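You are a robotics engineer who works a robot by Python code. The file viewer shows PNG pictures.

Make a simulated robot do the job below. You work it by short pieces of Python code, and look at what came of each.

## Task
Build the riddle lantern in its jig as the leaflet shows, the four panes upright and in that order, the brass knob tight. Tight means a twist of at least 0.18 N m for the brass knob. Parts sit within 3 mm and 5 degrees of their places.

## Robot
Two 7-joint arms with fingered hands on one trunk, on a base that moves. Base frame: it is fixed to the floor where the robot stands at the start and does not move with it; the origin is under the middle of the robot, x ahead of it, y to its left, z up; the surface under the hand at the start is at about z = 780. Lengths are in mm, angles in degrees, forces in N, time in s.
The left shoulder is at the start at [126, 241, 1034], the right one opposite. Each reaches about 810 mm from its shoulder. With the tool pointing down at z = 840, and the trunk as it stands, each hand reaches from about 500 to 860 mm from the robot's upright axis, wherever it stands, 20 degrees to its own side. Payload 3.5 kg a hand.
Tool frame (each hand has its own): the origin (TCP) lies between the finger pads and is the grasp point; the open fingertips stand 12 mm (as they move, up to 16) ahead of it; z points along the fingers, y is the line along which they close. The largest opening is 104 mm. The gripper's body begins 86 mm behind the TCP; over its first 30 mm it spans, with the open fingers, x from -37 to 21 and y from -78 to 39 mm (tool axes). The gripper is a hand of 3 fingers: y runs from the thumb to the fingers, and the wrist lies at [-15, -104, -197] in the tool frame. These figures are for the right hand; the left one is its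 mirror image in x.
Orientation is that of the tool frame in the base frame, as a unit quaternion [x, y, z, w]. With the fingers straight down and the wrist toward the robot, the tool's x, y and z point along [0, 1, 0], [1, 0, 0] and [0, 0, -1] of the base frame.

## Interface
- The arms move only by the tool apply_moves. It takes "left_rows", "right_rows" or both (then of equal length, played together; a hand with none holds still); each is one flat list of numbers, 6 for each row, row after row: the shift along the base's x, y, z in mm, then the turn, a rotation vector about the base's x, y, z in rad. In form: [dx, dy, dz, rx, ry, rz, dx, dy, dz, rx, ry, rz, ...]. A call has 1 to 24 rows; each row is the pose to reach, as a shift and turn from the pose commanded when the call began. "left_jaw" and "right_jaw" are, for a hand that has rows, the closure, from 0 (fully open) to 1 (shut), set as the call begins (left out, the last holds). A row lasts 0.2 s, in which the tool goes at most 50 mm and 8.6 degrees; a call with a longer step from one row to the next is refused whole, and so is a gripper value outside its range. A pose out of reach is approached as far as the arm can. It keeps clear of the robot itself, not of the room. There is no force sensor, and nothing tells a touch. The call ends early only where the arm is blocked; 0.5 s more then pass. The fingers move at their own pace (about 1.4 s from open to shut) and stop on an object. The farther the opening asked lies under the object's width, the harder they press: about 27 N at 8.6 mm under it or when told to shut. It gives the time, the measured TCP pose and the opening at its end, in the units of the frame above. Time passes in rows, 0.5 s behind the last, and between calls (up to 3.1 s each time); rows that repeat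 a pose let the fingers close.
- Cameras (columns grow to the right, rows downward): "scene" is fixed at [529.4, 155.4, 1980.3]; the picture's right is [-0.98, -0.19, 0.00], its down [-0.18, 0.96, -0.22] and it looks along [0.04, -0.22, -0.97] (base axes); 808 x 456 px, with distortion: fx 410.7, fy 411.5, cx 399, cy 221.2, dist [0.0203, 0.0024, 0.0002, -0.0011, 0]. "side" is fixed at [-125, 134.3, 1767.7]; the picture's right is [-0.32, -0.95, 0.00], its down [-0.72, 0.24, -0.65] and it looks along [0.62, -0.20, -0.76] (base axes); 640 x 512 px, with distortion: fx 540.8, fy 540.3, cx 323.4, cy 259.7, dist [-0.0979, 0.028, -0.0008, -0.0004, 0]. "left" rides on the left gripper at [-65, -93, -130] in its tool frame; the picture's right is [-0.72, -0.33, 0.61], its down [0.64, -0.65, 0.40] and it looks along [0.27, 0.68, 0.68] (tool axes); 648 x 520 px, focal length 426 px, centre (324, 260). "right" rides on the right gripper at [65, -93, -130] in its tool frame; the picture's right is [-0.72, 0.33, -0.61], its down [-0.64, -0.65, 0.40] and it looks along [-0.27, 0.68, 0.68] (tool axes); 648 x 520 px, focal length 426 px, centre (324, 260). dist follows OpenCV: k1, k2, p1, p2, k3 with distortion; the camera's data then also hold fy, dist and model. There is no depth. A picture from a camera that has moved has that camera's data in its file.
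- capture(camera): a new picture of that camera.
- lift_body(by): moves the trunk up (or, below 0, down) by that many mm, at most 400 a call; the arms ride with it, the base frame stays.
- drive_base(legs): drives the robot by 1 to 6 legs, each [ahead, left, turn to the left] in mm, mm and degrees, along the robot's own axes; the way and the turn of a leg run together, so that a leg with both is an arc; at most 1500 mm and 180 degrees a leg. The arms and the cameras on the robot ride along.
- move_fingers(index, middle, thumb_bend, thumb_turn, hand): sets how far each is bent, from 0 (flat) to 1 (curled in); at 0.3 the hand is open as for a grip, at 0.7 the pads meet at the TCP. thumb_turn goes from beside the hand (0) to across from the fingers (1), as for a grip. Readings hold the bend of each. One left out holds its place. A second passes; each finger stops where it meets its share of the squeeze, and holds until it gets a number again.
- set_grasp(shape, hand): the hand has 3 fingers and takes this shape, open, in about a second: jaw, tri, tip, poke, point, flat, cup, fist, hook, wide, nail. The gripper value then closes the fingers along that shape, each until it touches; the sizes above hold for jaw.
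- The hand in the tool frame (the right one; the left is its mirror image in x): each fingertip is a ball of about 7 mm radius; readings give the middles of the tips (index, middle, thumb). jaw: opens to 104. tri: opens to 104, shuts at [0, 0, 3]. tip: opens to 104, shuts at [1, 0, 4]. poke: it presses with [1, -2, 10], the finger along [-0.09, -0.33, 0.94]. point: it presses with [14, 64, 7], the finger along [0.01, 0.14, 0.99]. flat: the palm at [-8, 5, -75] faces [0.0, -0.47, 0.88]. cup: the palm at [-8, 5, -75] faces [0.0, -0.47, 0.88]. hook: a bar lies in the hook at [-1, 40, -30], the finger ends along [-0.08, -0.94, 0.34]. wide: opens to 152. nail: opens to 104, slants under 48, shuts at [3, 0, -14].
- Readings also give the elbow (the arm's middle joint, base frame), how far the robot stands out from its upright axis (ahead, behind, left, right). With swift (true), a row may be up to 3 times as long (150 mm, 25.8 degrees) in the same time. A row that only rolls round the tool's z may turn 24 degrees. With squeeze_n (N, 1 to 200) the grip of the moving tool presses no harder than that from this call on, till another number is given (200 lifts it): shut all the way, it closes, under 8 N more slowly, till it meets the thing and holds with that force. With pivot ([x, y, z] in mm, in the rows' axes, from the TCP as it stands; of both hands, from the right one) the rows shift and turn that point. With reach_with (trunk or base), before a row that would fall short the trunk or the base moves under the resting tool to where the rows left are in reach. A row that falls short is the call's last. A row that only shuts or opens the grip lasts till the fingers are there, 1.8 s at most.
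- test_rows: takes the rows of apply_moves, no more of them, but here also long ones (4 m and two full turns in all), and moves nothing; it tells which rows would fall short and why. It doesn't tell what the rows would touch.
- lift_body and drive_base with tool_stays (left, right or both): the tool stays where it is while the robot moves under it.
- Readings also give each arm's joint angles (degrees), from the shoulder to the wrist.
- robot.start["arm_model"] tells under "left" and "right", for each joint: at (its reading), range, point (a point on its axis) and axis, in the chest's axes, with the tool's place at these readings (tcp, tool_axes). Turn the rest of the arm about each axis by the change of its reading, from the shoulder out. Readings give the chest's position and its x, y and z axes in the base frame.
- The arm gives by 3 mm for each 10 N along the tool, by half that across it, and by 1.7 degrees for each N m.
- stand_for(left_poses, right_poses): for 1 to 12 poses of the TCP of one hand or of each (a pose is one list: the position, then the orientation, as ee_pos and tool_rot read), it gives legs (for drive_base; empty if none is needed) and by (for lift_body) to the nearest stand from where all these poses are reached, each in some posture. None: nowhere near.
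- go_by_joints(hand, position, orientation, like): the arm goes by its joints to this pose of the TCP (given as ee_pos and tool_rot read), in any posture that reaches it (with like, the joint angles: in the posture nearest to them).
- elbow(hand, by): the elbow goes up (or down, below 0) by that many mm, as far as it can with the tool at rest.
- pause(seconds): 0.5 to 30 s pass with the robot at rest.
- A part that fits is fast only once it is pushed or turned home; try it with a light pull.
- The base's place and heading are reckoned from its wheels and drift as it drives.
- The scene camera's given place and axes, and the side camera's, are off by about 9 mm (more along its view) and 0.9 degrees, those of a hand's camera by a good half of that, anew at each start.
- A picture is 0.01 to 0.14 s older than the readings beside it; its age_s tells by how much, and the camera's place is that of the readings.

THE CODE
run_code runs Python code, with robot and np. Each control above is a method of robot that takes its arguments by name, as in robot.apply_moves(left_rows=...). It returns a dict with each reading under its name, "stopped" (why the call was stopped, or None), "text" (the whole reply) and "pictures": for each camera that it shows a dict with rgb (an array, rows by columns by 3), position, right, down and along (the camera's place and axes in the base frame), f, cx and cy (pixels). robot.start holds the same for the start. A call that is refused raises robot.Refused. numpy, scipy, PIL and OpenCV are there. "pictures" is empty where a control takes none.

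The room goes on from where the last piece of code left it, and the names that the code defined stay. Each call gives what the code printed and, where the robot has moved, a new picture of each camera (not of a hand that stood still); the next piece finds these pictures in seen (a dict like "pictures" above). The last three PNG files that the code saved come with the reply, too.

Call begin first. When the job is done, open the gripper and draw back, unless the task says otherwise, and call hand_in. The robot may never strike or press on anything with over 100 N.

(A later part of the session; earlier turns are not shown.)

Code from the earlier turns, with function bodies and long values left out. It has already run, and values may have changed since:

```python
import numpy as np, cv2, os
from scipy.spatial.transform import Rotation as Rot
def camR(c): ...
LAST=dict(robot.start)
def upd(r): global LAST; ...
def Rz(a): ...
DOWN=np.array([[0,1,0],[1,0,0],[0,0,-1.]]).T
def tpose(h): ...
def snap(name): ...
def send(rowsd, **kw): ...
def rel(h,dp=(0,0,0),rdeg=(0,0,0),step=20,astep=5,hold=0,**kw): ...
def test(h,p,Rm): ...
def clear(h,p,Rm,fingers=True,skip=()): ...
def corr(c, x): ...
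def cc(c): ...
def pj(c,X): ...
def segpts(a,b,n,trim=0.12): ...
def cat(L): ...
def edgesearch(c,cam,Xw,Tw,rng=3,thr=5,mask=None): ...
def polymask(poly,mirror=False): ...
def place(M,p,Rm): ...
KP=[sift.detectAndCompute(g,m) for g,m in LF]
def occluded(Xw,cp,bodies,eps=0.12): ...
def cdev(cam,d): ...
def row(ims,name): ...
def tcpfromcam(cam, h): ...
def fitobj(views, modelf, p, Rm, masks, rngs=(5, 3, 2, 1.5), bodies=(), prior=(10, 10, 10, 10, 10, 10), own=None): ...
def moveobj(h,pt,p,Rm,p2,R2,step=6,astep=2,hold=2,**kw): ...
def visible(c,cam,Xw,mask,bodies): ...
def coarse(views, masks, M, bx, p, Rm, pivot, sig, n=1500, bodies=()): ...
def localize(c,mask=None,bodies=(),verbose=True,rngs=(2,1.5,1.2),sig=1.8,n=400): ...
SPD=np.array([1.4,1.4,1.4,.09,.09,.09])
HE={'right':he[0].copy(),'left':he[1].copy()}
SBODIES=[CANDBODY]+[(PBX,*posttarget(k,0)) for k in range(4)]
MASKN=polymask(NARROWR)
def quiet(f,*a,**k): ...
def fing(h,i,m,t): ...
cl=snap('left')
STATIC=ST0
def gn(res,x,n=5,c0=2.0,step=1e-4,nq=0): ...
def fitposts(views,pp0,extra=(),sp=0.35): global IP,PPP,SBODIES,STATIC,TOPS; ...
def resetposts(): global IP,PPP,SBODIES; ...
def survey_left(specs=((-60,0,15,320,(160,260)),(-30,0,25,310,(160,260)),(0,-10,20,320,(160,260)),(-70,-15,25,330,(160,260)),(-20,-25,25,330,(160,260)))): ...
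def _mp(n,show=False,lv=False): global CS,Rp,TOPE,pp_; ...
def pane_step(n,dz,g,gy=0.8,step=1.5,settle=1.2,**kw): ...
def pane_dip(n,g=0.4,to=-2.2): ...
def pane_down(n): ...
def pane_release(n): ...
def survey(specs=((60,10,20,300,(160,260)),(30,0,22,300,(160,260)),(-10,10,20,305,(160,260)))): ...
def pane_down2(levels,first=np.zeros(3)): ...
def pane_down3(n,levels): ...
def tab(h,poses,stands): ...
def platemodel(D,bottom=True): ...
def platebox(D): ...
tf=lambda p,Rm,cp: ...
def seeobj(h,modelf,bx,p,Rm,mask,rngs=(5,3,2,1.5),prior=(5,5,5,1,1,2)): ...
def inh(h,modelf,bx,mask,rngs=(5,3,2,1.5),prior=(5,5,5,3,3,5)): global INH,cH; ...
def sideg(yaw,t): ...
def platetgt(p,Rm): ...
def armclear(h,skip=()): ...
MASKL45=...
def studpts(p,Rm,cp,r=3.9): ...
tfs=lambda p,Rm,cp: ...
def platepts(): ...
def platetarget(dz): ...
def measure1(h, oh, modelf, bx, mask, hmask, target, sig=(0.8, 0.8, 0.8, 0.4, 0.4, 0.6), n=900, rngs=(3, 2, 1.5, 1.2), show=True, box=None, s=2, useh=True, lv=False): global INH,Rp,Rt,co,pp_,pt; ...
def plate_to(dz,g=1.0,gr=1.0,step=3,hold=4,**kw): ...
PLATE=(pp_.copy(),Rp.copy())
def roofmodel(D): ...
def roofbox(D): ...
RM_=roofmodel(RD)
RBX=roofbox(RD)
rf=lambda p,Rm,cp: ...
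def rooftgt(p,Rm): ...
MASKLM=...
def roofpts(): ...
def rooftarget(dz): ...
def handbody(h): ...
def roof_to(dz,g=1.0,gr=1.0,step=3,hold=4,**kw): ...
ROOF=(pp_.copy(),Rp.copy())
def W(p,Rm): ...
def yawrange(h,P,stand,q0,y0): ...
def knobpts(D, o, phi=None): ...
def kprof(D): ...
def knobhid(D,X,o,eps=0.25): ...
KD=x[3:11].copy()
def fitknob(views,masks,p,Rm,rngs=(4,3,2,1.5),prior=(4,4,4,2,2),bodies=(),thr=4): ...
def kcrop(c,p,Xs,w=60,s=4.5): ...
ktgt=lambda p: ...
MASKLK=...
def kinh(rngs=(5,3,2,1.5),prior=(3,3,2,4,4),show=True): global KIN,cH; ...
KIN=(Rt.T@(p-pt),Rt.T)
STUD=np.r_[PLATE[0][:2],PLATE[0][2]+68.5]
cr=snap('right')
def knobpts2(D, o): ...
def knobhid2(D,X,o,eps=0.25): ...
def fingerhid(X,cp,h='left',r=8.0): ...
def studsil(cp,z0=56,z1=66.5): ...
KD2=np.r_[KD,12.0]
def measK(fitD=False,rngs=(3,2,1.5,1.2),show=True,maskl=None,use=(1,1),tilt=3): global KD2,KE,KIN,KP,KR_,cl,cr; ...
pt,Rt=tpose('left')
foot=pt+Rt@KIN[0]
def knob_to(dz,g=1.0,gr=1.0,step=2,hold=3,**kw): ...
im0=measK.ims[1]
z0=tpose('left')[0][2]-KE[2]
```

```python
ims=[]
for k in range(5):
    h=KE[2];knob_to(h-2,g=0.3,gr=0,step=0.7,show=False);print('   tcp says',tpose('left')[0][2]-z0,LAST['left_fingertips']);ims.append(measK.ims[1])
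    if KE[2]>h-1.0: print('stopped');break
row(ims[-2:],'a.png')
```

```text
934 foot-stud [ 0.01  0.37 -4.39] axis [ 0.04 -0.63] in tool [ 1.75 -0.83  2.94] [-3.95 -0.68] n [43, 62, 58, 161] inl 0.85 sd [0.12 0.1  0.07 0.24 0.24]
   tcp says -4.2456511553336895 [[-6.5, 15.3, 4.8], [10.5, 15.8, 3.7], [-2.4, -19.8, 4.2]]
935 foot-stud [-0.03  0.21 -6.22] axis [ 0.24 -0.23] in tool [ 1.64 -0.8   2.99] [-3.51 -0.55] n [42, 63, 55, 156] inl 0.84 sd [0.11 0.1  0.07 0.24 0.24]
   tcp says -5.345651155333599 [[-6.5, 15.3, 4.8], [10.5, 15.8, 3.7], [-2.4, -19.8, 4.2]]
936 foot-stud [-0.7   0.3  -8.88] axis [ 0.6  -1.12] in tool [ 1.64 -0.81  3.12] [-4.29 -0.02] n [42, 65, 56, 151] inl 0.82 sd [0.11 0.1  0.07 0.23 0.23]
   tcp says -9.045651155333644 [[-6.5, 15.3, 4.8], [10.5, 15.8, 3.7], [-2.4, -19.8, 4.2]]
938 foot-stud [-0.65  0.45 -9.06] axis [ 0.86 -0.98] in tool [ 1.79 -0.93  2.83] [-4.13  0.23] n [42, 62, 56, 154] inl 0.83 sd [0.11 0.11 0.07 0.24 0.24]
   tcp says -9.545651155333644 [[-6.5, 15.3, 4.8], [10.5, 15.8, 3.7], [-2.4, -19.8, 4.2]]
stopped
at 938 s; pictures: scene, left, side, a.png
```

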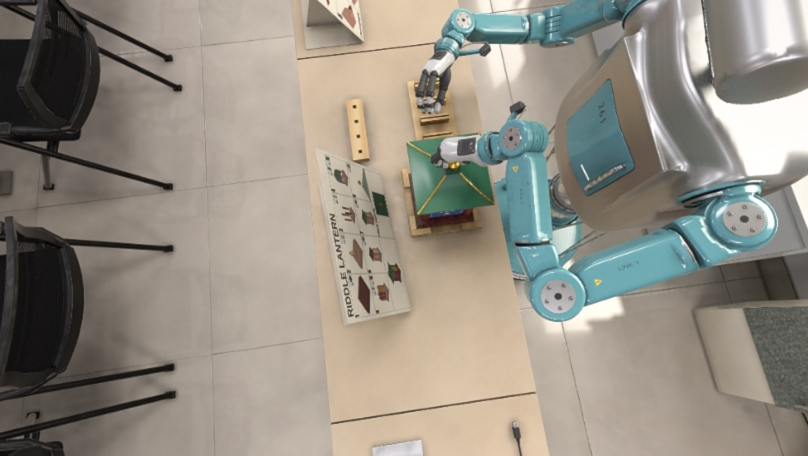

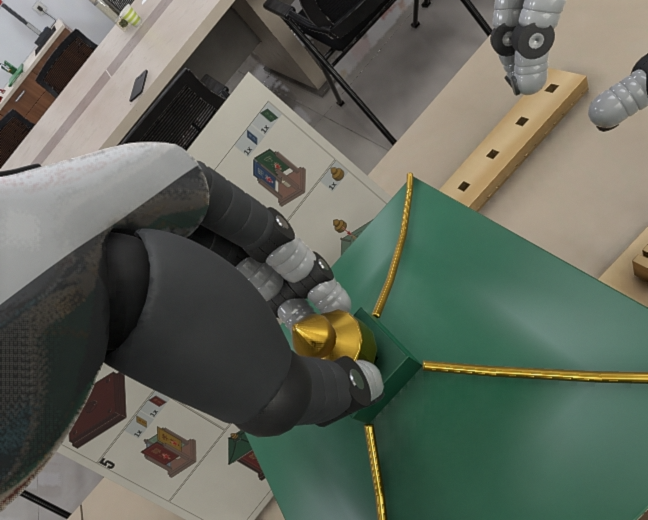

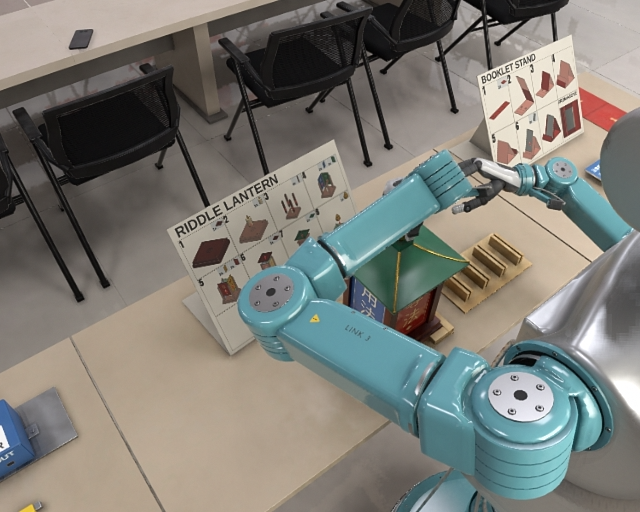

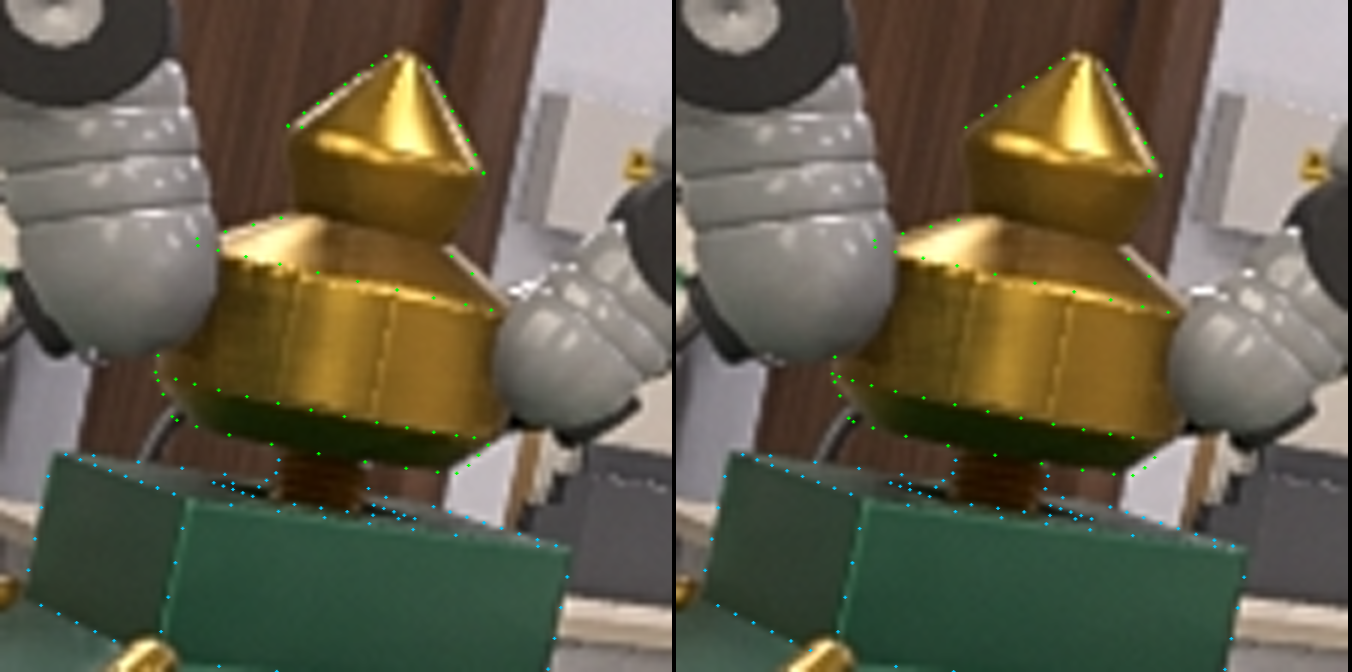

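```python
def yawof(h): return Rot.from_matrix(tpose(h)[1]@DOWN.T).as_euler('xyz',degrees=True)[2]
def turn(deg,dz=0,axis=None,shift=(0,0),astep=7.5,hold=2,h='left',**kw):
    pt,Rt=tpose(h);r=(pt-axis) if axis is not None else -(Rt@(KIN[0]+KIN[1]@[0,0,12]));r=np.r_[r[:2],0]
    N=int(np.ceil(abs(deg)/astep));rows=[]
    for k in range(1,N+1):
        t=k/N;rows.append((Rz(deg*t)@r-r+np.array([shift[0],shift[1],dz])*t,np.radians([0,0,deg*t])))
    return send({h:rows+[rows[-1]]*hold},**kw)
def camdev(): 
    n=corr(cr,HE['right']);dR=camR(cc(cr)).T@camR(n);q=STUD-[0,0,15]
    return q-(cc(cr)['position']+dR@(q-n['position'])),-np.degrees(Rot.from_matrix(dR).as_rotvec())
SW0=camdev()
def sway(): a,b=camdev();print('   yaw %.1f'%yawof('left'),'sway',a-SW0[0],b-SW0[1],'tips',LAST['left_fingertips'],'q',np.round(LAST['left_joint angles']),armclear('left',skip=()))
p_,R_=tpose('left');print([ (y,clear('left',p_,Rz(y)@R_,fingers=False,skip=('peg','cap'))) for y in (-50,-100,-150)],test('left',p_,Rz(-148)@R_)[:150])
ims=[]
for k in range(3):
    turn(-48,dz=-0.17,shift=-0.5*KE[:2] if k==0 else (0,0));measK(show=False);sway();ims.append(measK.ims[1])
row([cv2.resize(i,None,fx=.8,fy=.8) for i in ims],'a.png')
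```

```text
[(-50, (np.float64(91.3), 'roofin2')), (-100, (np.float64(91.3), 'roofin2')), (-150, (np.float64(91.3), 'roofin2'))] every row is in reach
left fingertips at the last pose, as now bent (base frame): [[452.0, -219.0, 1074.0], [462.0, -232.0, 1074.0], [483.0, -200.0, 1
940 foot-stud [-0.62  1.06 -9.22] axis [ 0.97 -0.87] in tool [ 1.5  -1.8   2.35] [-3.12  0.26] n [39, 59, 74, 147] inl 0.84 sd [0.08 0.14 0.07 0.3  0.22]
   yaw -60.2 sway [ 0.45 -0.53  0.07] [ 0.03  0.09 -0.03] tips [[-6.5, 15.3, 4.8], [10.5, 15.8, 3.7], [-3.1, -20.0, 3.5]] q [ 78.  26. -74. 105.  72. -67.  17.] (175, 'peg')
942 foot-stud [-0.86  0.3  -9.3 ] axis [0.25 0.3 ] in tool [ 1.2  -1.09  2.39] [-2.99 -1.02] n [41, 21, 52, 149] inl 0.76 sd [0.11 0.21 0.1  0.38 0.29]
   yaw -108.4 sway [-0.05 -1.78  0.14] [ 0.1   0.07 -0.01] tips [[-6.5, 15.3, 4.8], [10.5, 15.8, 3.7], [-3.1, -20.0, 3.5]] q [ 79.  16. -71.  81. 102. -80. -47.] (173, 'peg')
944 foot-stud [-0.45  0.4  -9.56] axis [0.5  0.13] in tool [ 1.29 -1.47  2.27] [-3.57 -1.4 ] n [43, 59, 60, 147] inl 0.81 sd [0.13 0.12 0.07 0.24 0.25]
   yaw -156.4 sway [-0.75 -1.73  0.2 ] [ 0.05  0.07 -0.03] tips [[-6.5, 15.3, 4.8], [10.5, 15.8, 3.7], [-3.1, -20.0, 3.5]] q [  86.   -2.  -76.   50.  109. -107.  -98.] (160, 'peg')
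at 944 s; pictures: scene, left, side, a.png
```

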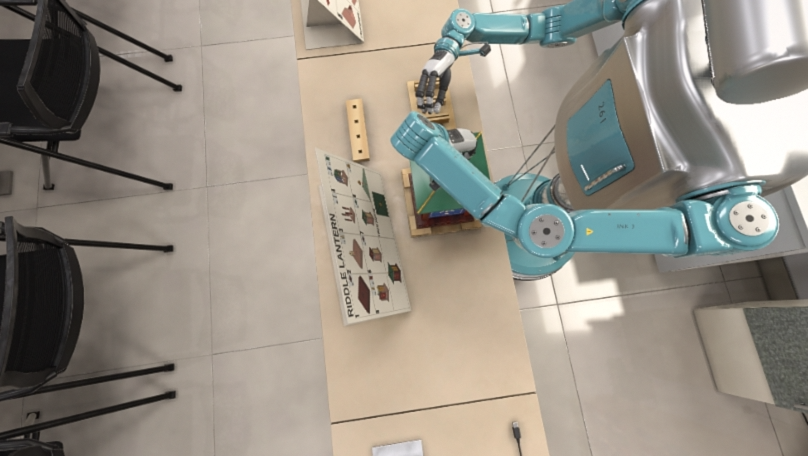

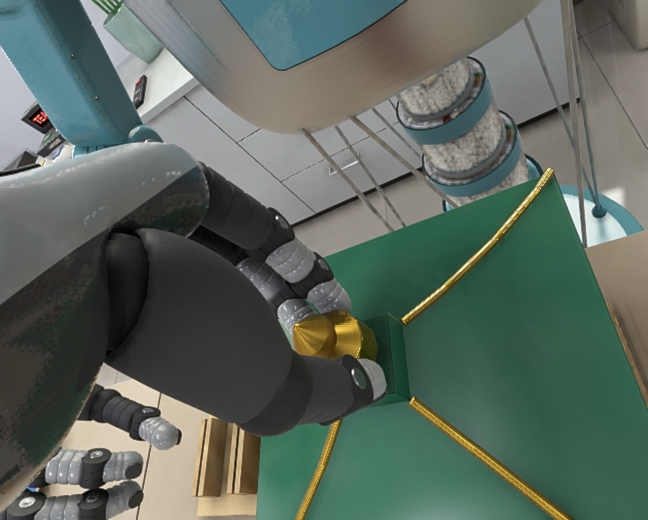

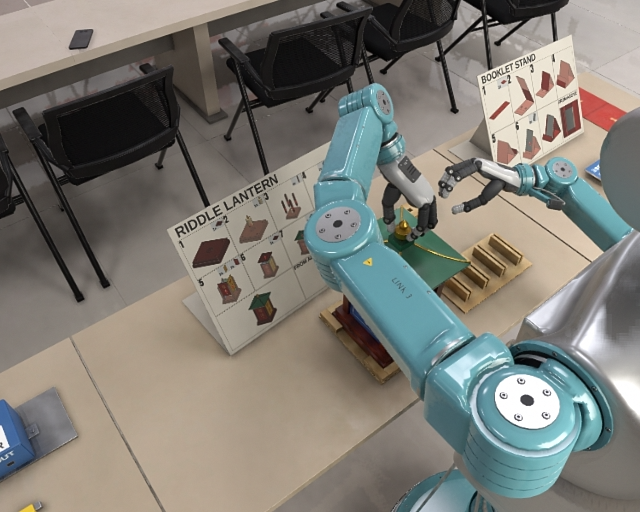

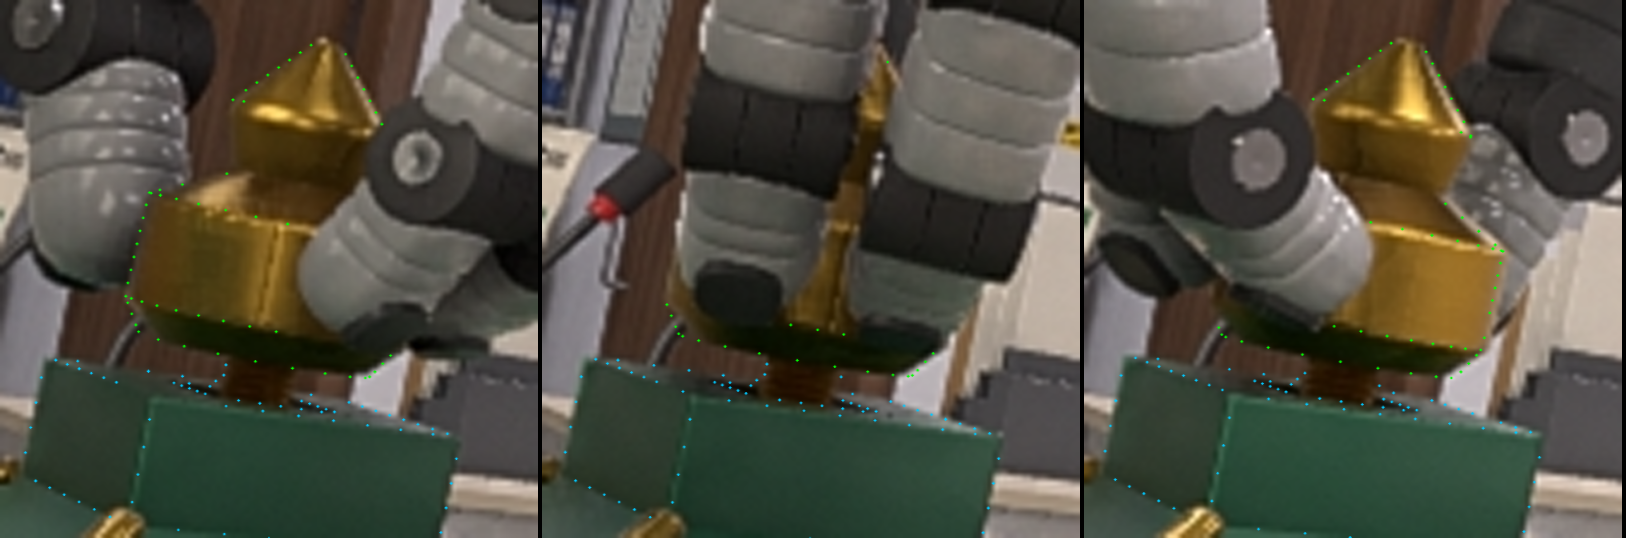

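```python
GK=np.array([1.6,-0.8,3.0]);TURNED=144
def swingback(yaw,recentre=True):
    # open hand: go round the knob to this yaw, upright
    global KIN
    pt,Rt=tpose('left');kc=pt+Rt@(KIN[0]+KIN[1]@[0,0,12]);y0=yawof('left');N=int(np.ceil(abs(yaw-y0)/7.8));rows=[]
    tl=Rot.from_matrix(Rz(y0)@DOWN@Rt.T).as_rotvec();g0=Rt.T@(kc-pt)
    for k in range(1,N+1):
        t=k/N;Rk=Rz((yaw-y0)*t)@Rot.from_rotvec(tl*t).as_matrix()@Rt
        rows.append((kc-Rk@(g0+(GK-g0)*t)-pt,Rot.from_matrix(Rk@Rt.T).as_rotvec()))
    send({'left':rows+[rows[-1]]*2});pt,Rt=tpose('left');KIN=(Rt.T@(kc-[0,0,12]-pt),Rt.T)
    measK(show=False,maskl=MASKL45,tilt=0.5,rngs=(4,3,2,1.5,1.2))
    for k in range(2):
        e=tpose('left')[1]@(KIN[0]+KIN[1]@[0,0,12]-GK)
        if not recentre or (np.hypot(*e[:2])<0.7 and abs(e[2])<1.0): break
        pt,Rt=tpose('left');rel('left',0.8*e,step=1.5,hold=1);KIN=(KIN[0]-Rt.T@(0.8*e),KIN[1]);measK(show=False,maskl=MASKL45,tilt=0.5)
    sway()
fing('left',0.52,0.52,0.52);measK(show=False,maskl=MASKL45,tilt=1);sway();im0=measK.ims[1]
swingback(0);im1=measK.ims
row([cv2.resize(i,None,fx=.8,fy=.8) for i in [im0]+im1],'a.png')
```

```text
(0.52, 0.52, 0.52) gap 48.7 [[-5.9, 30.1, 3.9], [11.3, 30.8, 3.7], [0.6, -33.2, 3.0]] [0.52, 0.52, 0.51, 1.0]
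944 foot-stud [-0.44  0.34 -9.65] axis [0.7  0.08] in tool [-0.2  -2.8   1.74] [-3.46 -1.57] n [59, 67, 56, 152] inl 0.83 sd [0.1  0.1  0.06 0.22 0.22]
   yaw -156.3 sway [-0.27 -0.31  0.  ] [-0.01  0.03 -0.01] tips [[-5.9, 30.1, 3.9], [11.3, 30.8, 3.7], [0.6, -33.2, 3.0]] q [  85.   -2.  -76.   50.  109. -107.  -98.] (160, 'peg')
949 foot-stud [ 0.02  0.03 -9.34] axis [-0.7  -0.88] in tool [-0.64 -0.88  2.5 ] [-0.88 -0.87] n [65, 86, 55, 151] inl 0.85 sd [0.08 0.09 0.06 0.2  0.18]
950 foot-stud [ 0.06  0.06 -9.24] axis [-0.96 -1.15] in tool [ 1.24 -0.66  2.51] [-1.1  -1.14] n [59, 85, 56, 152] inl 0.87 sd [0.08 0.09 0.06 0.21 0.18]
   yaw 0.1 sway [-0.07 -0.06 -0.02] [ 0.01  0.01 -0.  ] tips [[-5.9, 30.1, 3.9], [11.3, 30.8, 3.7], [1.2, -32.6, 3.0]] q [ 85.  13. -84. 111.  46. -99.  91.] (176, 'peg')
at 950 s; pictures: scene, left, side, a.png
```

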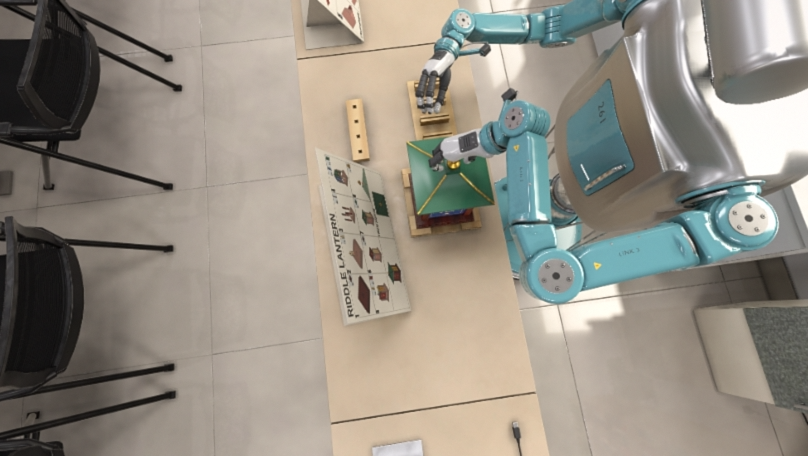

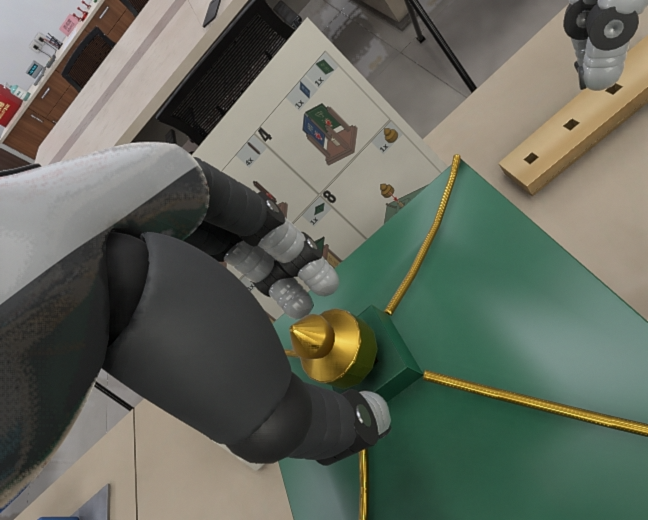

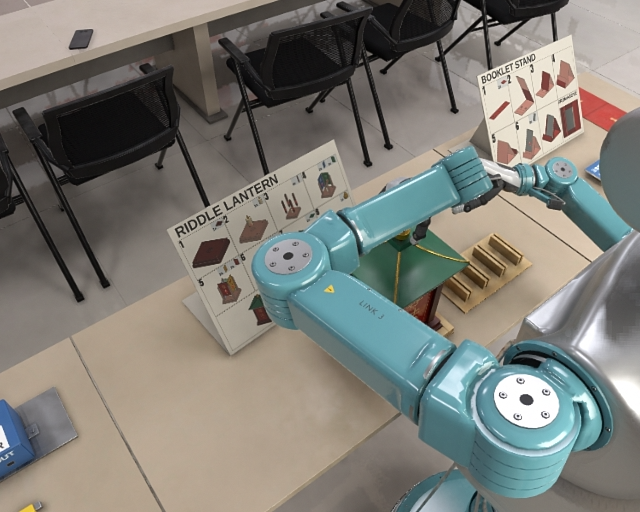

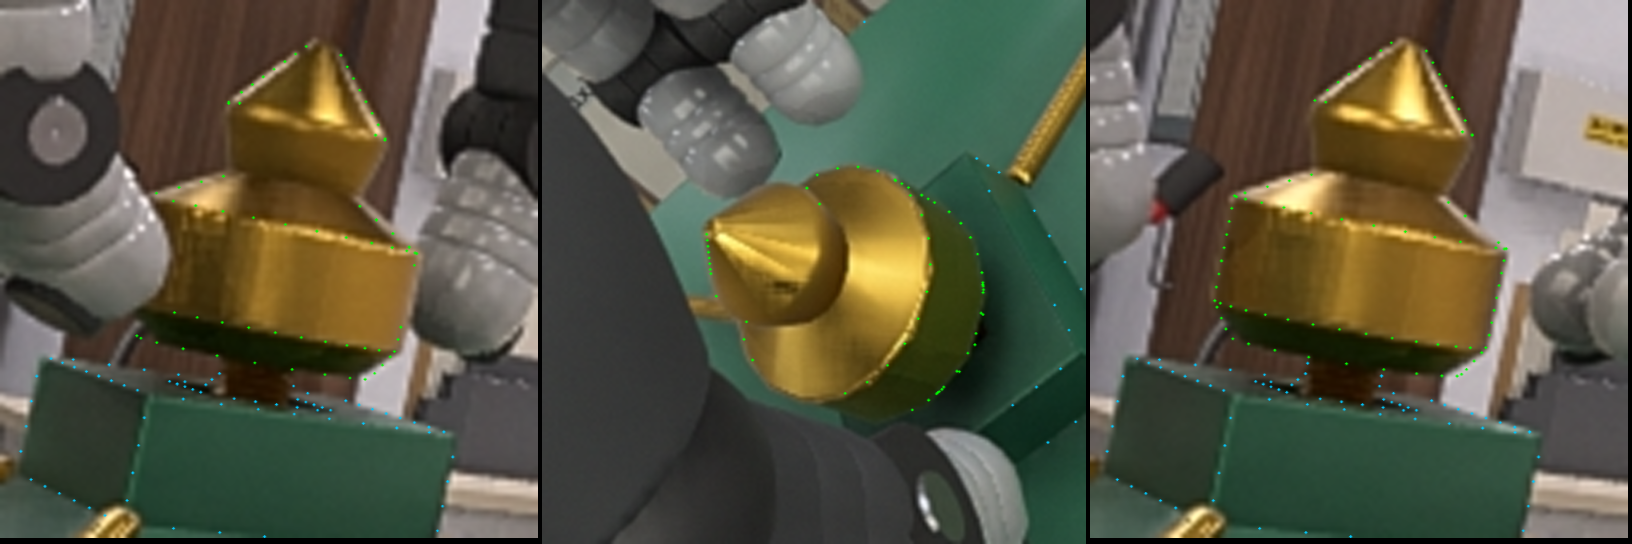

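```python
FF=np.array([0.5,2.3]);LOG=[]
def swingback(yaw,ff=True):
    global KIN
    pt,Rt=tpose('left');kc=pt+Rt@(KIN[0]+KIN[1]@[0,0,12]);y0=yawof('left');N=int(np.ceil(abs(yaw-y0)/7.8));rows=[]
    tl=Rot.from_matrix(Rz(y0)@DOWN@Rt.T).as_rotvec();g0=Rt.T@(kc-pt);sh=-np.r_[FF,0]*(yaw-y0)/150
    for k in range(1,N+1):
        t=k/N;Rk=Rz((yaw-y0)*t)@Rot.from_rotvec(tl*t).as_matrix()@Rt
        rows.append((kc+sh*t-Rk@(g0+(GK-g0)*t)-pt,Rot.from_matrix(Rk@Rt.T).as_rotvec()))
    send({'left':rows+[rows[-1]]*2});pt,Rt=tpose('left');KIN=(GK-Rt.T@[0,0,12],Rt.T)
    quiet(measK,show=False,maskl=MASKL45,tilt=0.5,rngs=(4,3,2,1.5,1.2))
    for k in range(2):
        pt,Rt=tpose('left');e=Rt@(KIN[0]+KIN[1]@[0,0,12]-GK)
        if np.hypot(*e[:2])<0.8 and abs(e[2])<1.0: break
        rel('left',0.8*e,step=1.5,hold=1);KIN=(KIN[0]-Rt.T@(0.8*e),Rt.T);quiet(measK,show=False,maskl=MASKL45,tilt=0.5)
    print('  open at yaw %.0f'%yawof('left'),'turned',TURNED,'foot-stud',KE,'in tool',KIN[0]+KIN[1]@[0,0,12],'sway',camdev()[0]-SW0[0],camdev()[1]-SW0[1]);LOG.append((TURNED,KE[2]))
def stroke(deg=150,grip=0.622,press=0.6):
    global TURNED,KIN
    fing('left',grip,grip,grip)
    turn(-deg,dz=-press-1.25*deg/360,shift=FF*deg/150);TURNED+=deg
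    KIN=(KIN[0],tpose('left')[1].T);measK(show=False,tilt=1);sway()
def letgo():
    global KIN
    quiet(fing,'left',0.52,0.52,0.52);KIN=(KIN[0],tpose('left')[1].T);quiet(measK,show=False,maskl=MASKL45,tilt=0.5,rngs=(4,3,2,1.5,1.2))
ims=[measK.ims[1]]
for k in range(2):
    stroke();letgo();swingback(0);ims.append(measK.ims[1])
row([cv2.resize(i,None,fx=.8,fy=.8) for i in ims],'a.png')
```

```text
(0.622, 0.622, 0.622) gap 22.3 [[-6.6, 16.6, 4.8], [10.7, 17.8, 3.9], [-0.4, -19.2, 3.0]] [0.62, 0.62, 0.62, 1.0]
956 foot-stud [-0.41  0.51 -9.99] axis [ 0.67 -0.15] in tool [ 0.8  -0.75  2.08] [ 0.59 -0.85] n [35, 52, 72, 152] inl 0.80 sd [0.13 0.14 0.07 0.28 0.25]
   yaw -149.8 sway [0.57 0.25 0.01] [-0.    0.08 -0.05] tips [[-5.6, 18.5, 3.1], [11.2, 17.2, 3.0], [2.1, -20.9, 2.1]] q [ 86.   4. -77.  58. 114. -99. -93.] (168, 'peg')
  open at yaw -0 turned 294 foot-stud [-0.04 -0.1  -9.79 -0.62 -0.61] in tool [ 1.87 -0.53  2.77] sway [ 0.27 -0.06  0.02] [ 0.    0.04 -0.03]
(0.622, 0.622, 0.622) gap 22.4 [[-5.5, 16.6, 4.1], [9.7, 16.5, 3.8], [0.2, -19.5, 2.9]] [0.62, 0.62, 0.61, 1.0]
967 foot-stud [ -0.13   0.56 -10.47] axis [0.35 0.06] in tool [ 1.65 -0.89  2.41] [-0.25 -0.13] n [38, 57, 72, 153] inl 0.81 sd [0.13 0.14 0.07 0.27 0.25]
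   yaw -150.2 sway [0.33 0.44 0.02] [ 0.    0.07 -0.04] tips [[-5.5, 16.6, 4.1], [11.8, 15.5, 2.8], [-1.9, -20.4, 2.1]] q [ 86.   4. -78.  58. 115. -99. -93.] (168, 'peg')
  open at yaw -0 turned 444 foot-stud [ -0.06  -0.2  -10.28  -0.56  -0.38] in tool [ 2.24 -0.4   3.21] sway [ 0.3   0.1  -0.03] [ 0.08  0.04 -0.04]
at 973 s; pictures: scene, side, a.png
```

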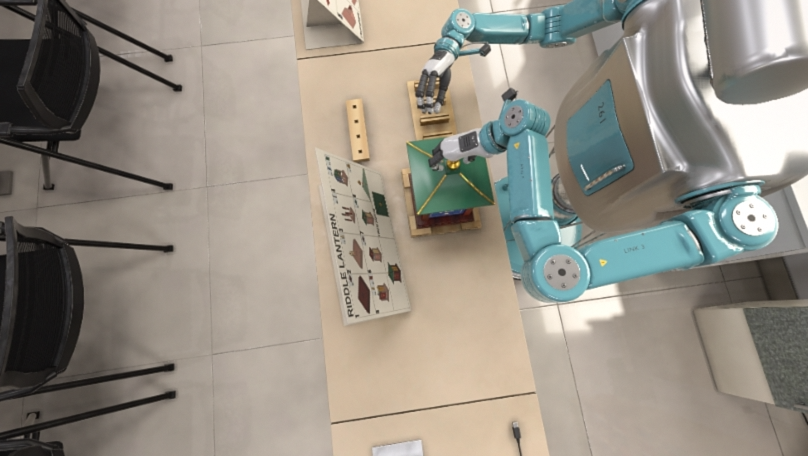

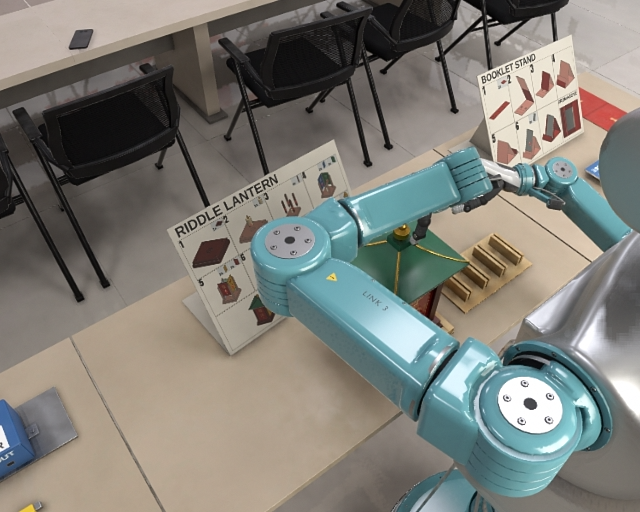

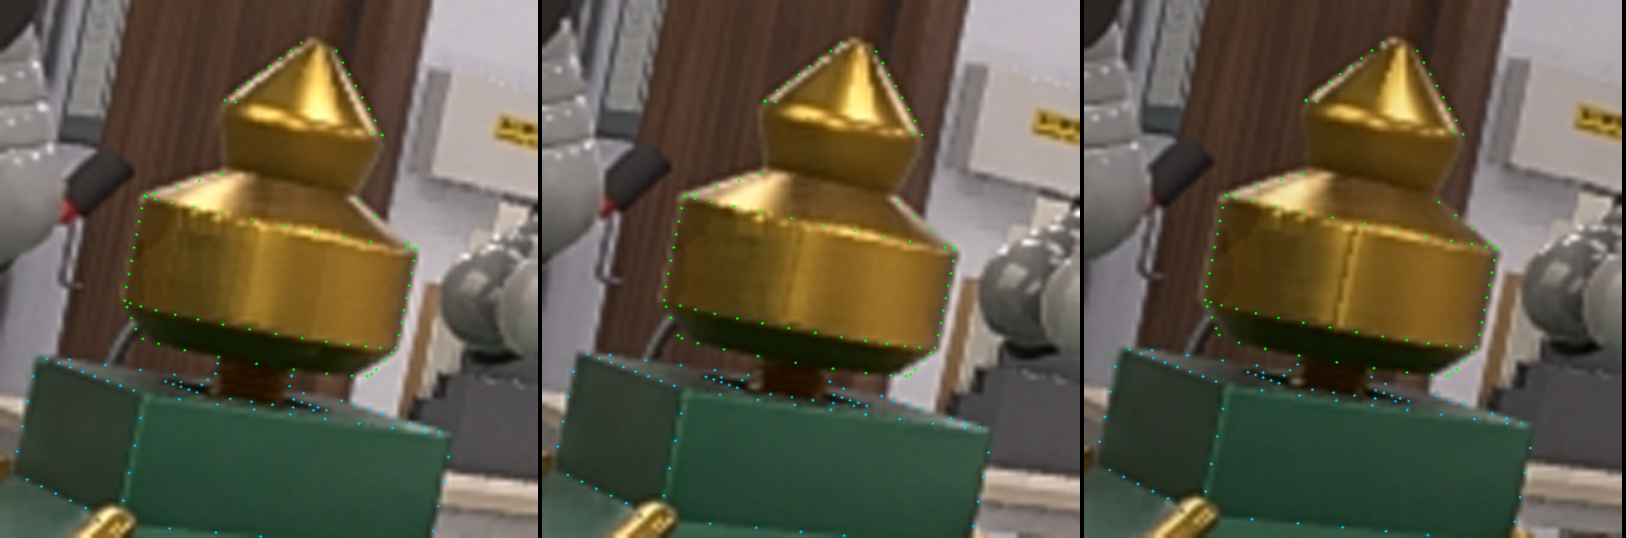

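```python
ims=[]
for k in range(5):
    h=KE[2];stroke();tw=(camdev()[1]-SW0[1])[2];letgo();swingback(0);ims.append(measK.ims[1])
    if KE[2]>h-0.25 or abs(tw)>0.6 or np.abs(camdev()[0]-SW0[0]).max()>1.5: print('check');break
row([cv2.resize(i,None,fx=.8,fy=.8) for i in ims[-3:]],'a.png');print(LOG)
```

```text
(0.622, 0.622, 0.622) gap 22.5 [[-5.9, 16.8, 4.1], [9.8, 16.9, 3.5], [-0.1, -19.8, 3.3]] [0.62, 0.62, 0.61, 1.0]
979 foot-stud [ -0.33   0.46 -11.06] axis [ 0.46 -0.08] in tool [ 1.65 -2.19  2.4 ] [0.48 0.19] n [43, 54, 70, 149] inl 0.80 sd [0.12 0.14 0.07 0.28 0.23]
   yaw -150.2 sway [1.77 1.78 0.29] [ 0.07  0.14 -0.09] tips [[-4.8, 16.4, 4.8], [10.0, 15.6, 4.0], [-1.9, -21.1, 2.6]] q [ 87.   4. -80.  58. 117. -98. -94.] (170, 'peg')
  open at yaw 0 turned 594 foot-stud [ -0.23   0.03 -10.8   -0.39  -0.86] in tool [ 1.67 -0.29  2.94] sway [-0.14 -0.04  0.05] [-0.01 -0.   -0.02]
(0.622, 0.622, 0.622) gap 22.6 [[-6.0, 16.8, 3.4], [10.6, 17.9, 3.2], [-0.1, -20.0, 3.3]] [0.63, 0.62, 0.61, 1.0]
990 foot-stud [ -0.23   0.44 -11.56] axis [ 0.36 -0.62] in tool [ 1.58 -0.98  2.28] [ 0.81 -0.35] n [38, 53, 70, 141] inl 0.80 sd [0.13 0.15 0.07 0.28 0.27]
   yaw -149.9 sway [0.84 0.45 0.09] [ 0.06  0.14 -0.06] tips [[-5.8, 16.9, 4.0], [12.1, 15.6, 2.2], [-3.9, -18.7, 3.1]] q [ 89.   5. -83.  59. 119. -96. -94.] (170, 'peg')
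  open at yaw 0 turned 744 foot-stud [  0.06   0.05 -11.2   -0.86  -0.9 ] in tool [ 1.91 -0.26  2.76] sway [ 0.22  0.21 -0.07] [ 0.05  0.04 -0.03]
(0.622, 0.622, 0.622) gap 22.4 [[-6.2, 16.8, 3.9], [11.1, 18.2, 3.8], [-1.0, -19.6, 2.5]] [0.62, 0.61, 0.62, 1.0]
1002 foot-stud [ -0.1    0.73 -11.86] axis [-0.03 -0.9 ] in tool [ 1.47 -1.21  1.69] [0.42 0.37] n [35, 54, 70, 136] inl 0.72 sd [0.14 0.16 0.08 0.31 0.28]
   yaw -150.1 sway [0.84 1.16 0.08] [ 0.06  0.13 -0.08] tips [[-5.8, 16.6, 3.7], [11.3, 16.1, 2.1], [-3.2, -20.4, 3.3]] q [ 89.   4. -84.  58. 120. -96. -95.] (167, 'peg')
  open at yaw 0 turned 894 foot-stud [ -0.14  -0.14 -11.71  -0.65  -0.53] in tool [ 1.64 -0.27  2.76] sway [ 0.26  0.18 -0.07] [ 0.06  0.06 -0.03]
(0.622, 0.622, 0.622) gap 22.0 [[-6.6, 17.2, 4.0], [12.5, 17.2, 4.3], [0.3, -19.7, 2.5]] [0.63, 0.62, 0.62, 1.0]
1013 foot-stud [ -0.51   0.6  -12.36] axis [ 0.87 -0.64] in tool [ 1.71 -0.84  1.79] [ 1.06 -0.65] n [35, 53, 70, 124] inl 0.78 sd [0.13 0.15 0.07 0.28 0.26]
   yaw -150.2 sway [ 1.24 -0.21  0.09] [ 0.12  0.15 -0.09] tips [[-5.5, 16.1, 4.0], [12.1, 16.0, 2.5], [-3.3, -19.5, 3.6]] q [ 90.   4. -85.  58. 121. -95. -95.] (169, 'peg')
  open at yaw 0 turned 1044 foot-stud [ -0.06  -0.01 -12.14  -0.78  -0.72] in tool [ 1.46 -0.04  2.77] sway [ 0.3   0.29 -0.04] [ 0.07  0.06 -0.04]
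(0.622, 0.622, 0.622) gap 23.0 [[-5.9, 17.7, 3.6], [11.8, 18.2, 3.7], [0.0, -19.5, 3.0]] [0.62, 0.62, 0.61, 1.0]
1024 foot-stud [ -0.13   0.55 -12.98] axis [-0.07 -0.43] in tool [ 0.06 -1.46  2.05] [0.46 0.43] n [35, 52, 67, 121] inl 0.82 sd [0.13 0.14 0.08 0.29 0.27]
   yaw -150.1 sway [-0.13  1.07  0.23] [-0.05  0.06 -0.03] tips [[-5.7, 17.6, 3.4], [12.3, 16.1, 2.7], [-3.4, -19.9, 2.5]] q [ 90.   4. -86.  58. 122. -95. -96.] (169, 'peg')
  open at yaw 0 turned 1194 foot-stud [ -0.01  -0.13 -12.73  -0.63  -0.35] in tool [ 1.84 -1.53  2.09] sway [-0.1   0.09 -0.  ] [ 0.01  0.03 -0.03]
[(294, np.float64(-9.78930217792913)), (444, np.float64(-10.277838213947234)), (594, np.float64(-10.798060861798604)), (744, np.float64(-11.196107443822939)), (894, np.float64(-11.71220569718298)), (1044, np.float64(-12.142880076123902)), (1194, np.float64(-12.725269705200162))]
at 1030 s; pictures: scene, left, side, a.png
```

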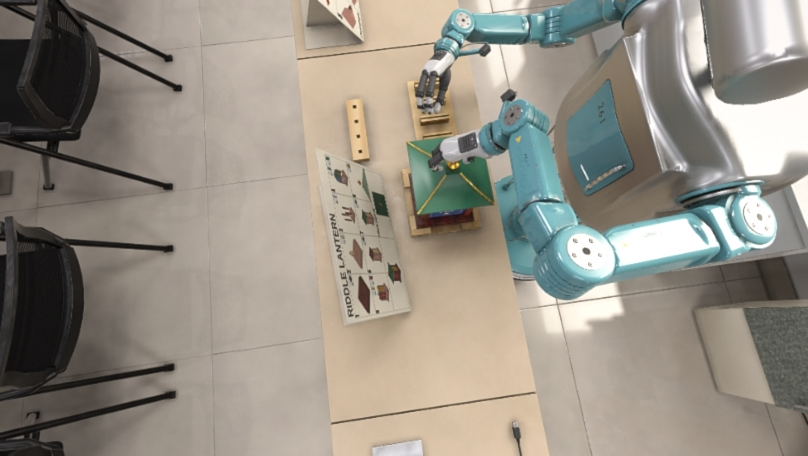

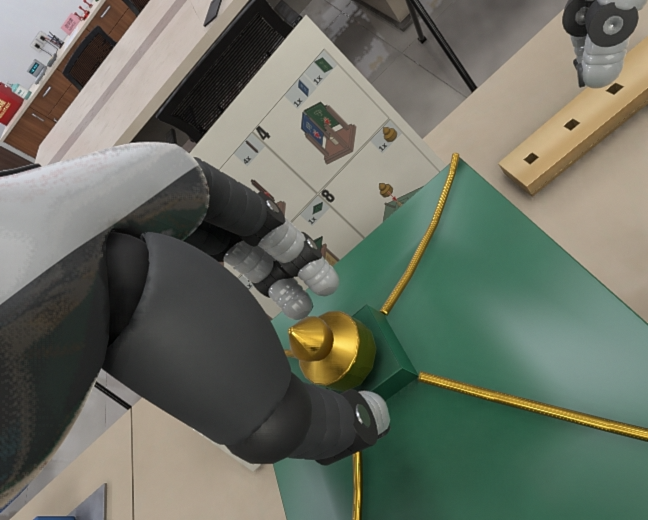

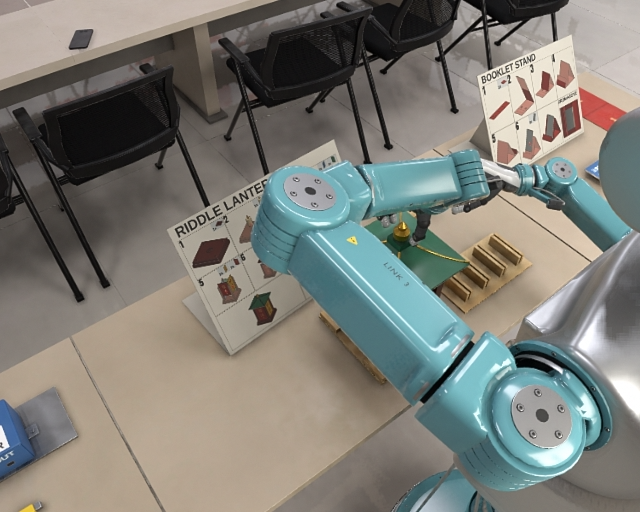

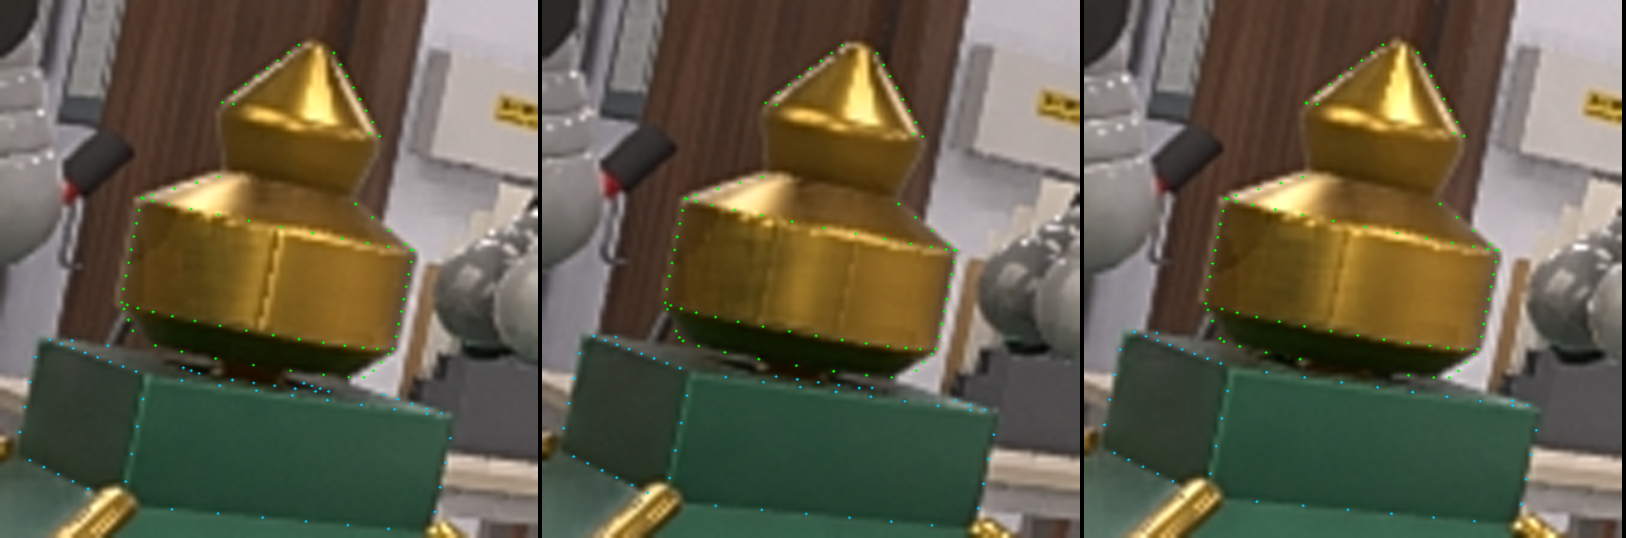

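```python
CREF=dict(cc(cr));CREFN=corr(cr,HE['right']);RIMG=cr
def bgrot(a,b,mask,far=None):
    # turn of the camera between two pictures, from background features; vector in table axes (deg)
    g0,g1=[cv2.cvtColor(c['rgb'],cv2.COLOR_RGB2GRAY) for c in (a,b)];m=~mask
    if far is not None: m=m&far
    p0=cv2.goodFeaturesToTrack(g0,300,0.02,6,mask=m.astype(np.uint8));p1,s_,e_=cv2.calcOpticalFlowPyrLK(g0,g1,p0,None,winSize=(15,15),maxLevel=2)
    k=s_.ravel()>0;p0=p0.reshape(-1,2)[k];p1=p1.reshape(-1,2)[k];f=lambda p:(lambda v:v/np.linalg.norm(v,axis=1)[:,None])(np.c_[(p-[324,260])/425.8,np.ones(len(p))]);A,B_=f(p0),f(p1);w=np.ones(len(A))
    for _ in range(6):
        R_=Rot.align_vectors(A,B_,weights=w)[0];e=np.linalg.norm(R_.apply(B_)-A,axis=1)*425.8;w=1/(1+(e/0.25)**2)
    return np.degrees(camR(corr(a,HE[a['name']])).T@R_.as_rotvec()),int((e<0.5).sum())
def farmask(c,mask):
    cam=corr(c,HE[c['name']]);v,u=np.mgrid[0:520,0:648];d=np.stack([(u-324)/425.8,(v-260)/425.8,np.ones_like(u,float)],-1)@camR(cam)
    o=cam['position'];near=np.zeros((520,648),bool)
    for z,(a,b,c_,e) in ((781,(200,770,-900,400)),(1008,(265,485,-460,-240)),(1060,(340,410,-385,-315)),(1050,(-300,230,-700,0)),(950,(520,680,-480,0)),(1050,(520,680,-480,0)),(1050,(200,480,-800,-460))):
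        t=(z-o[2])/np.where(np.abs(d[...,2])<1e-6,1e-6,d[...,2]);X=o[0]+t*d[...,0];Y=o[1]+t*d[...,1];near|=(t>0)&(X>a)&(X<b)&(Y>c_)&(Y<e)
    return ~cv2.dilate((near|mask).astype(np.uint8),np.ones((15,15))).astype(bool)
def twist(c=None,st0=[np.zeros(3),np.eye(3)]):
    c=snap('right') if c is None else c;c2=dict(c);c2['fit']=CREF
    p,Rm=ROOF[0]+st0[0],st0[1]@ROOF[1]
    p,Rm=quiet(coarse,[c2],[MASKN],RM_,RBX,p,Rm,p,(.7,.7,.3,.1,.1,1.0),n=450)
    p,Rm=quiet(fitobj,[c2],rf,p,Rm,[MASKN],rngs=(2,1.5,1.2),own=RBX,prior=(1.5,1.5,1.5,.3,.3,3),bodies=[(np.array([[[-16,-16,0],[16,16,40.]]]),ROOF[0],np.eye(3))])
    st0[0]=p-ROOF[0];st0[1]=Rm@ROOF[1].T;twist.c=c2;return np.r_[st0[0],np.degrees(Rot.from_matrix(st0[1]).as_rotvec())]
def kphase(c,mask):
    cam=cc(c);o=cam['position']-KP;a0=np.arctan2(o[1],o[0]);aa=a0+np.linspace(-1.3,1.3,60);r=KD2[0];out=[];A_=[];Rr=[]
    for z in (KD2[7],):
        X=KP+np.c_[r*np.cos(aa),r*np.sin(aa),z+0*aa];T=np.c_[-np.sin(aa),np.cos(aa),0*aa];q,n_,ok=edgesearch(c,cam,X,T,rng=2.5,mask=mask,thr=3)
        uv=pj(cam,X);g=((pj(cam,X+np.c_[np.cos(aa),np.sin(aa),0*aa])-uv)*n_).sum(1);A_.append(aa[ok]);Rr.append((((q-uv)*n_).sum(1)/g)[ok])
    A_=np.concatenate(A_);Rr=np.concatenate(Rr);B_=np.c_[np.ones_like(A_),np.cos(A_),np.sin(A_),np.cos(2*A_),np.sin(2*A_)]
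    for ph in np.arange(0,30,0.5):
        y=Rr-14.2/np.cos((A_-np.radians(ph))%(np.pi/6)-np.pi/12);w=np.ones(len(y))
        for _ in range(3): e=y-B_@np.linalg.lstsq(B_*w[:,None],y*w,rcond=None)[0];w=1/np.sqrt(1+(e/0.15)**2)
        out.append(np.log1p((e/0.15)**2).mean())
    return 0.5*np.argmin(out),round(min(out),2),round(max(out),2),len(A_)
MASKLO=polymask([(0,165),(60,150),(150,137),(185,145),(212,162),(275,192),(300,228),(325,250),(343,275),(338,297),(316,300),(312,316),(288,322),(272,305),(268,315),(296,372),(340,390),(376,389),(393,405),(393,440),(335,472),(290,462),(255,468),(225,447),(105,375),(75,430),(0,519)])
TW0=twist();print('rest',TW0,twist()-TW0,'phase',kphase(cl,MASKLO))
def release_gauge():
    a=snap('left');y0=yawof('left');t0=twist()-TW0;tips=LAST['left_fingertips']
    letgo();upd(robot.pause(seconds=0.6));b=snap('left');r,nn=bgrot(a,b,MASKLM|MASKLK,farmask(a,MASKLM|MASKLK))
    print('  release: hand springs',r,nn,'reading %.2f'%(yawof('left')-y0),'=> about %.2f N m'%(-r[2]/1.7),'| roof',t0,'->',twist()-TW0,tips);return -r[2]/1.7
def part(deg,press=0.0):
    global TURNED
    y0=yawof('left');turn(-deg,dz=-press-1.25*deg/360,shift=FF*deg/150,astep=5);TURNED+=deg;t=twist()-TW0
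    print('  turned',TURNED,'yaw %.1f'%yawof('left'),'roof',t,'tips',LAST['left_fingertips']);return t
fing('left',0.622,0.622,0.622)
for k in range(5):
    t=part(30,0.6 if k==0 else 0)
    if abs(t[5])>0.8: break
release_gauge();swingback(0);print('phase',kphase(cl,MASKLO));row(measK.ims,'a.png')
```

```text
rest [-0.14 -0.21 -0.11 -0.22  0.33  0.05] [ 0.04  0.08 -0.03  0.01  0.03  0.04] phase (np.float64(2.0), np.float64(0.35), np.float64(1.24), 57)
(0.622, 0.622, 0.622) gap 23.0 [[-6.9, 16.8, 5.0], [11.0, 17.6, 5.0], [-0.3, -20.5, 3.9]] [0.62, 0.62, 0.63, 1.0]
  turned 1224 yaw -29.9 roof [-0.38  0.31 -0.19  0.04  0.14 -0.39] tips [[-6.1, 15.8, 3.5], [11.4, 14.7, 3.4], [-1.8, -22.2, 3.0]]
  turned 1254 yaw -59.7 roof [-1.98 -1.39  0.2  -0.61  0.52  0.85] tips [[-6.1, 15.8, 3.5], [11.4, 14.7, 3.4], [-1.8, -22.2, 3.0]]
  release: hand springs [-0.01 -0.    0.01] 129 reading 0.00 => about -0.00 N m | roof [-2.09 -1.66  0.16 -0.72  0.5   0.83] -> [-0.33 -0.85 -0.22 -0.24  0.19  0.08] [[-6.1, 15.8, 3.5], [11.4, 14.7, 3.4], [-1.8, -22.2, 3.0]]
  open at yaw -0 turned 1254 foot-stud [ -0.05  -0.04 -12.91  -0.51  -0.63] in tool [ 1.43 -0.51  3.57] sway [-0.29 -0.04 -0.03] [ 0.03  0.03 -0.03]
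phase (np.float64(9.5), np.float64(0.37), np.float64(1.16), 60)
at 1039 s; pictures: scene, side, a.png
```

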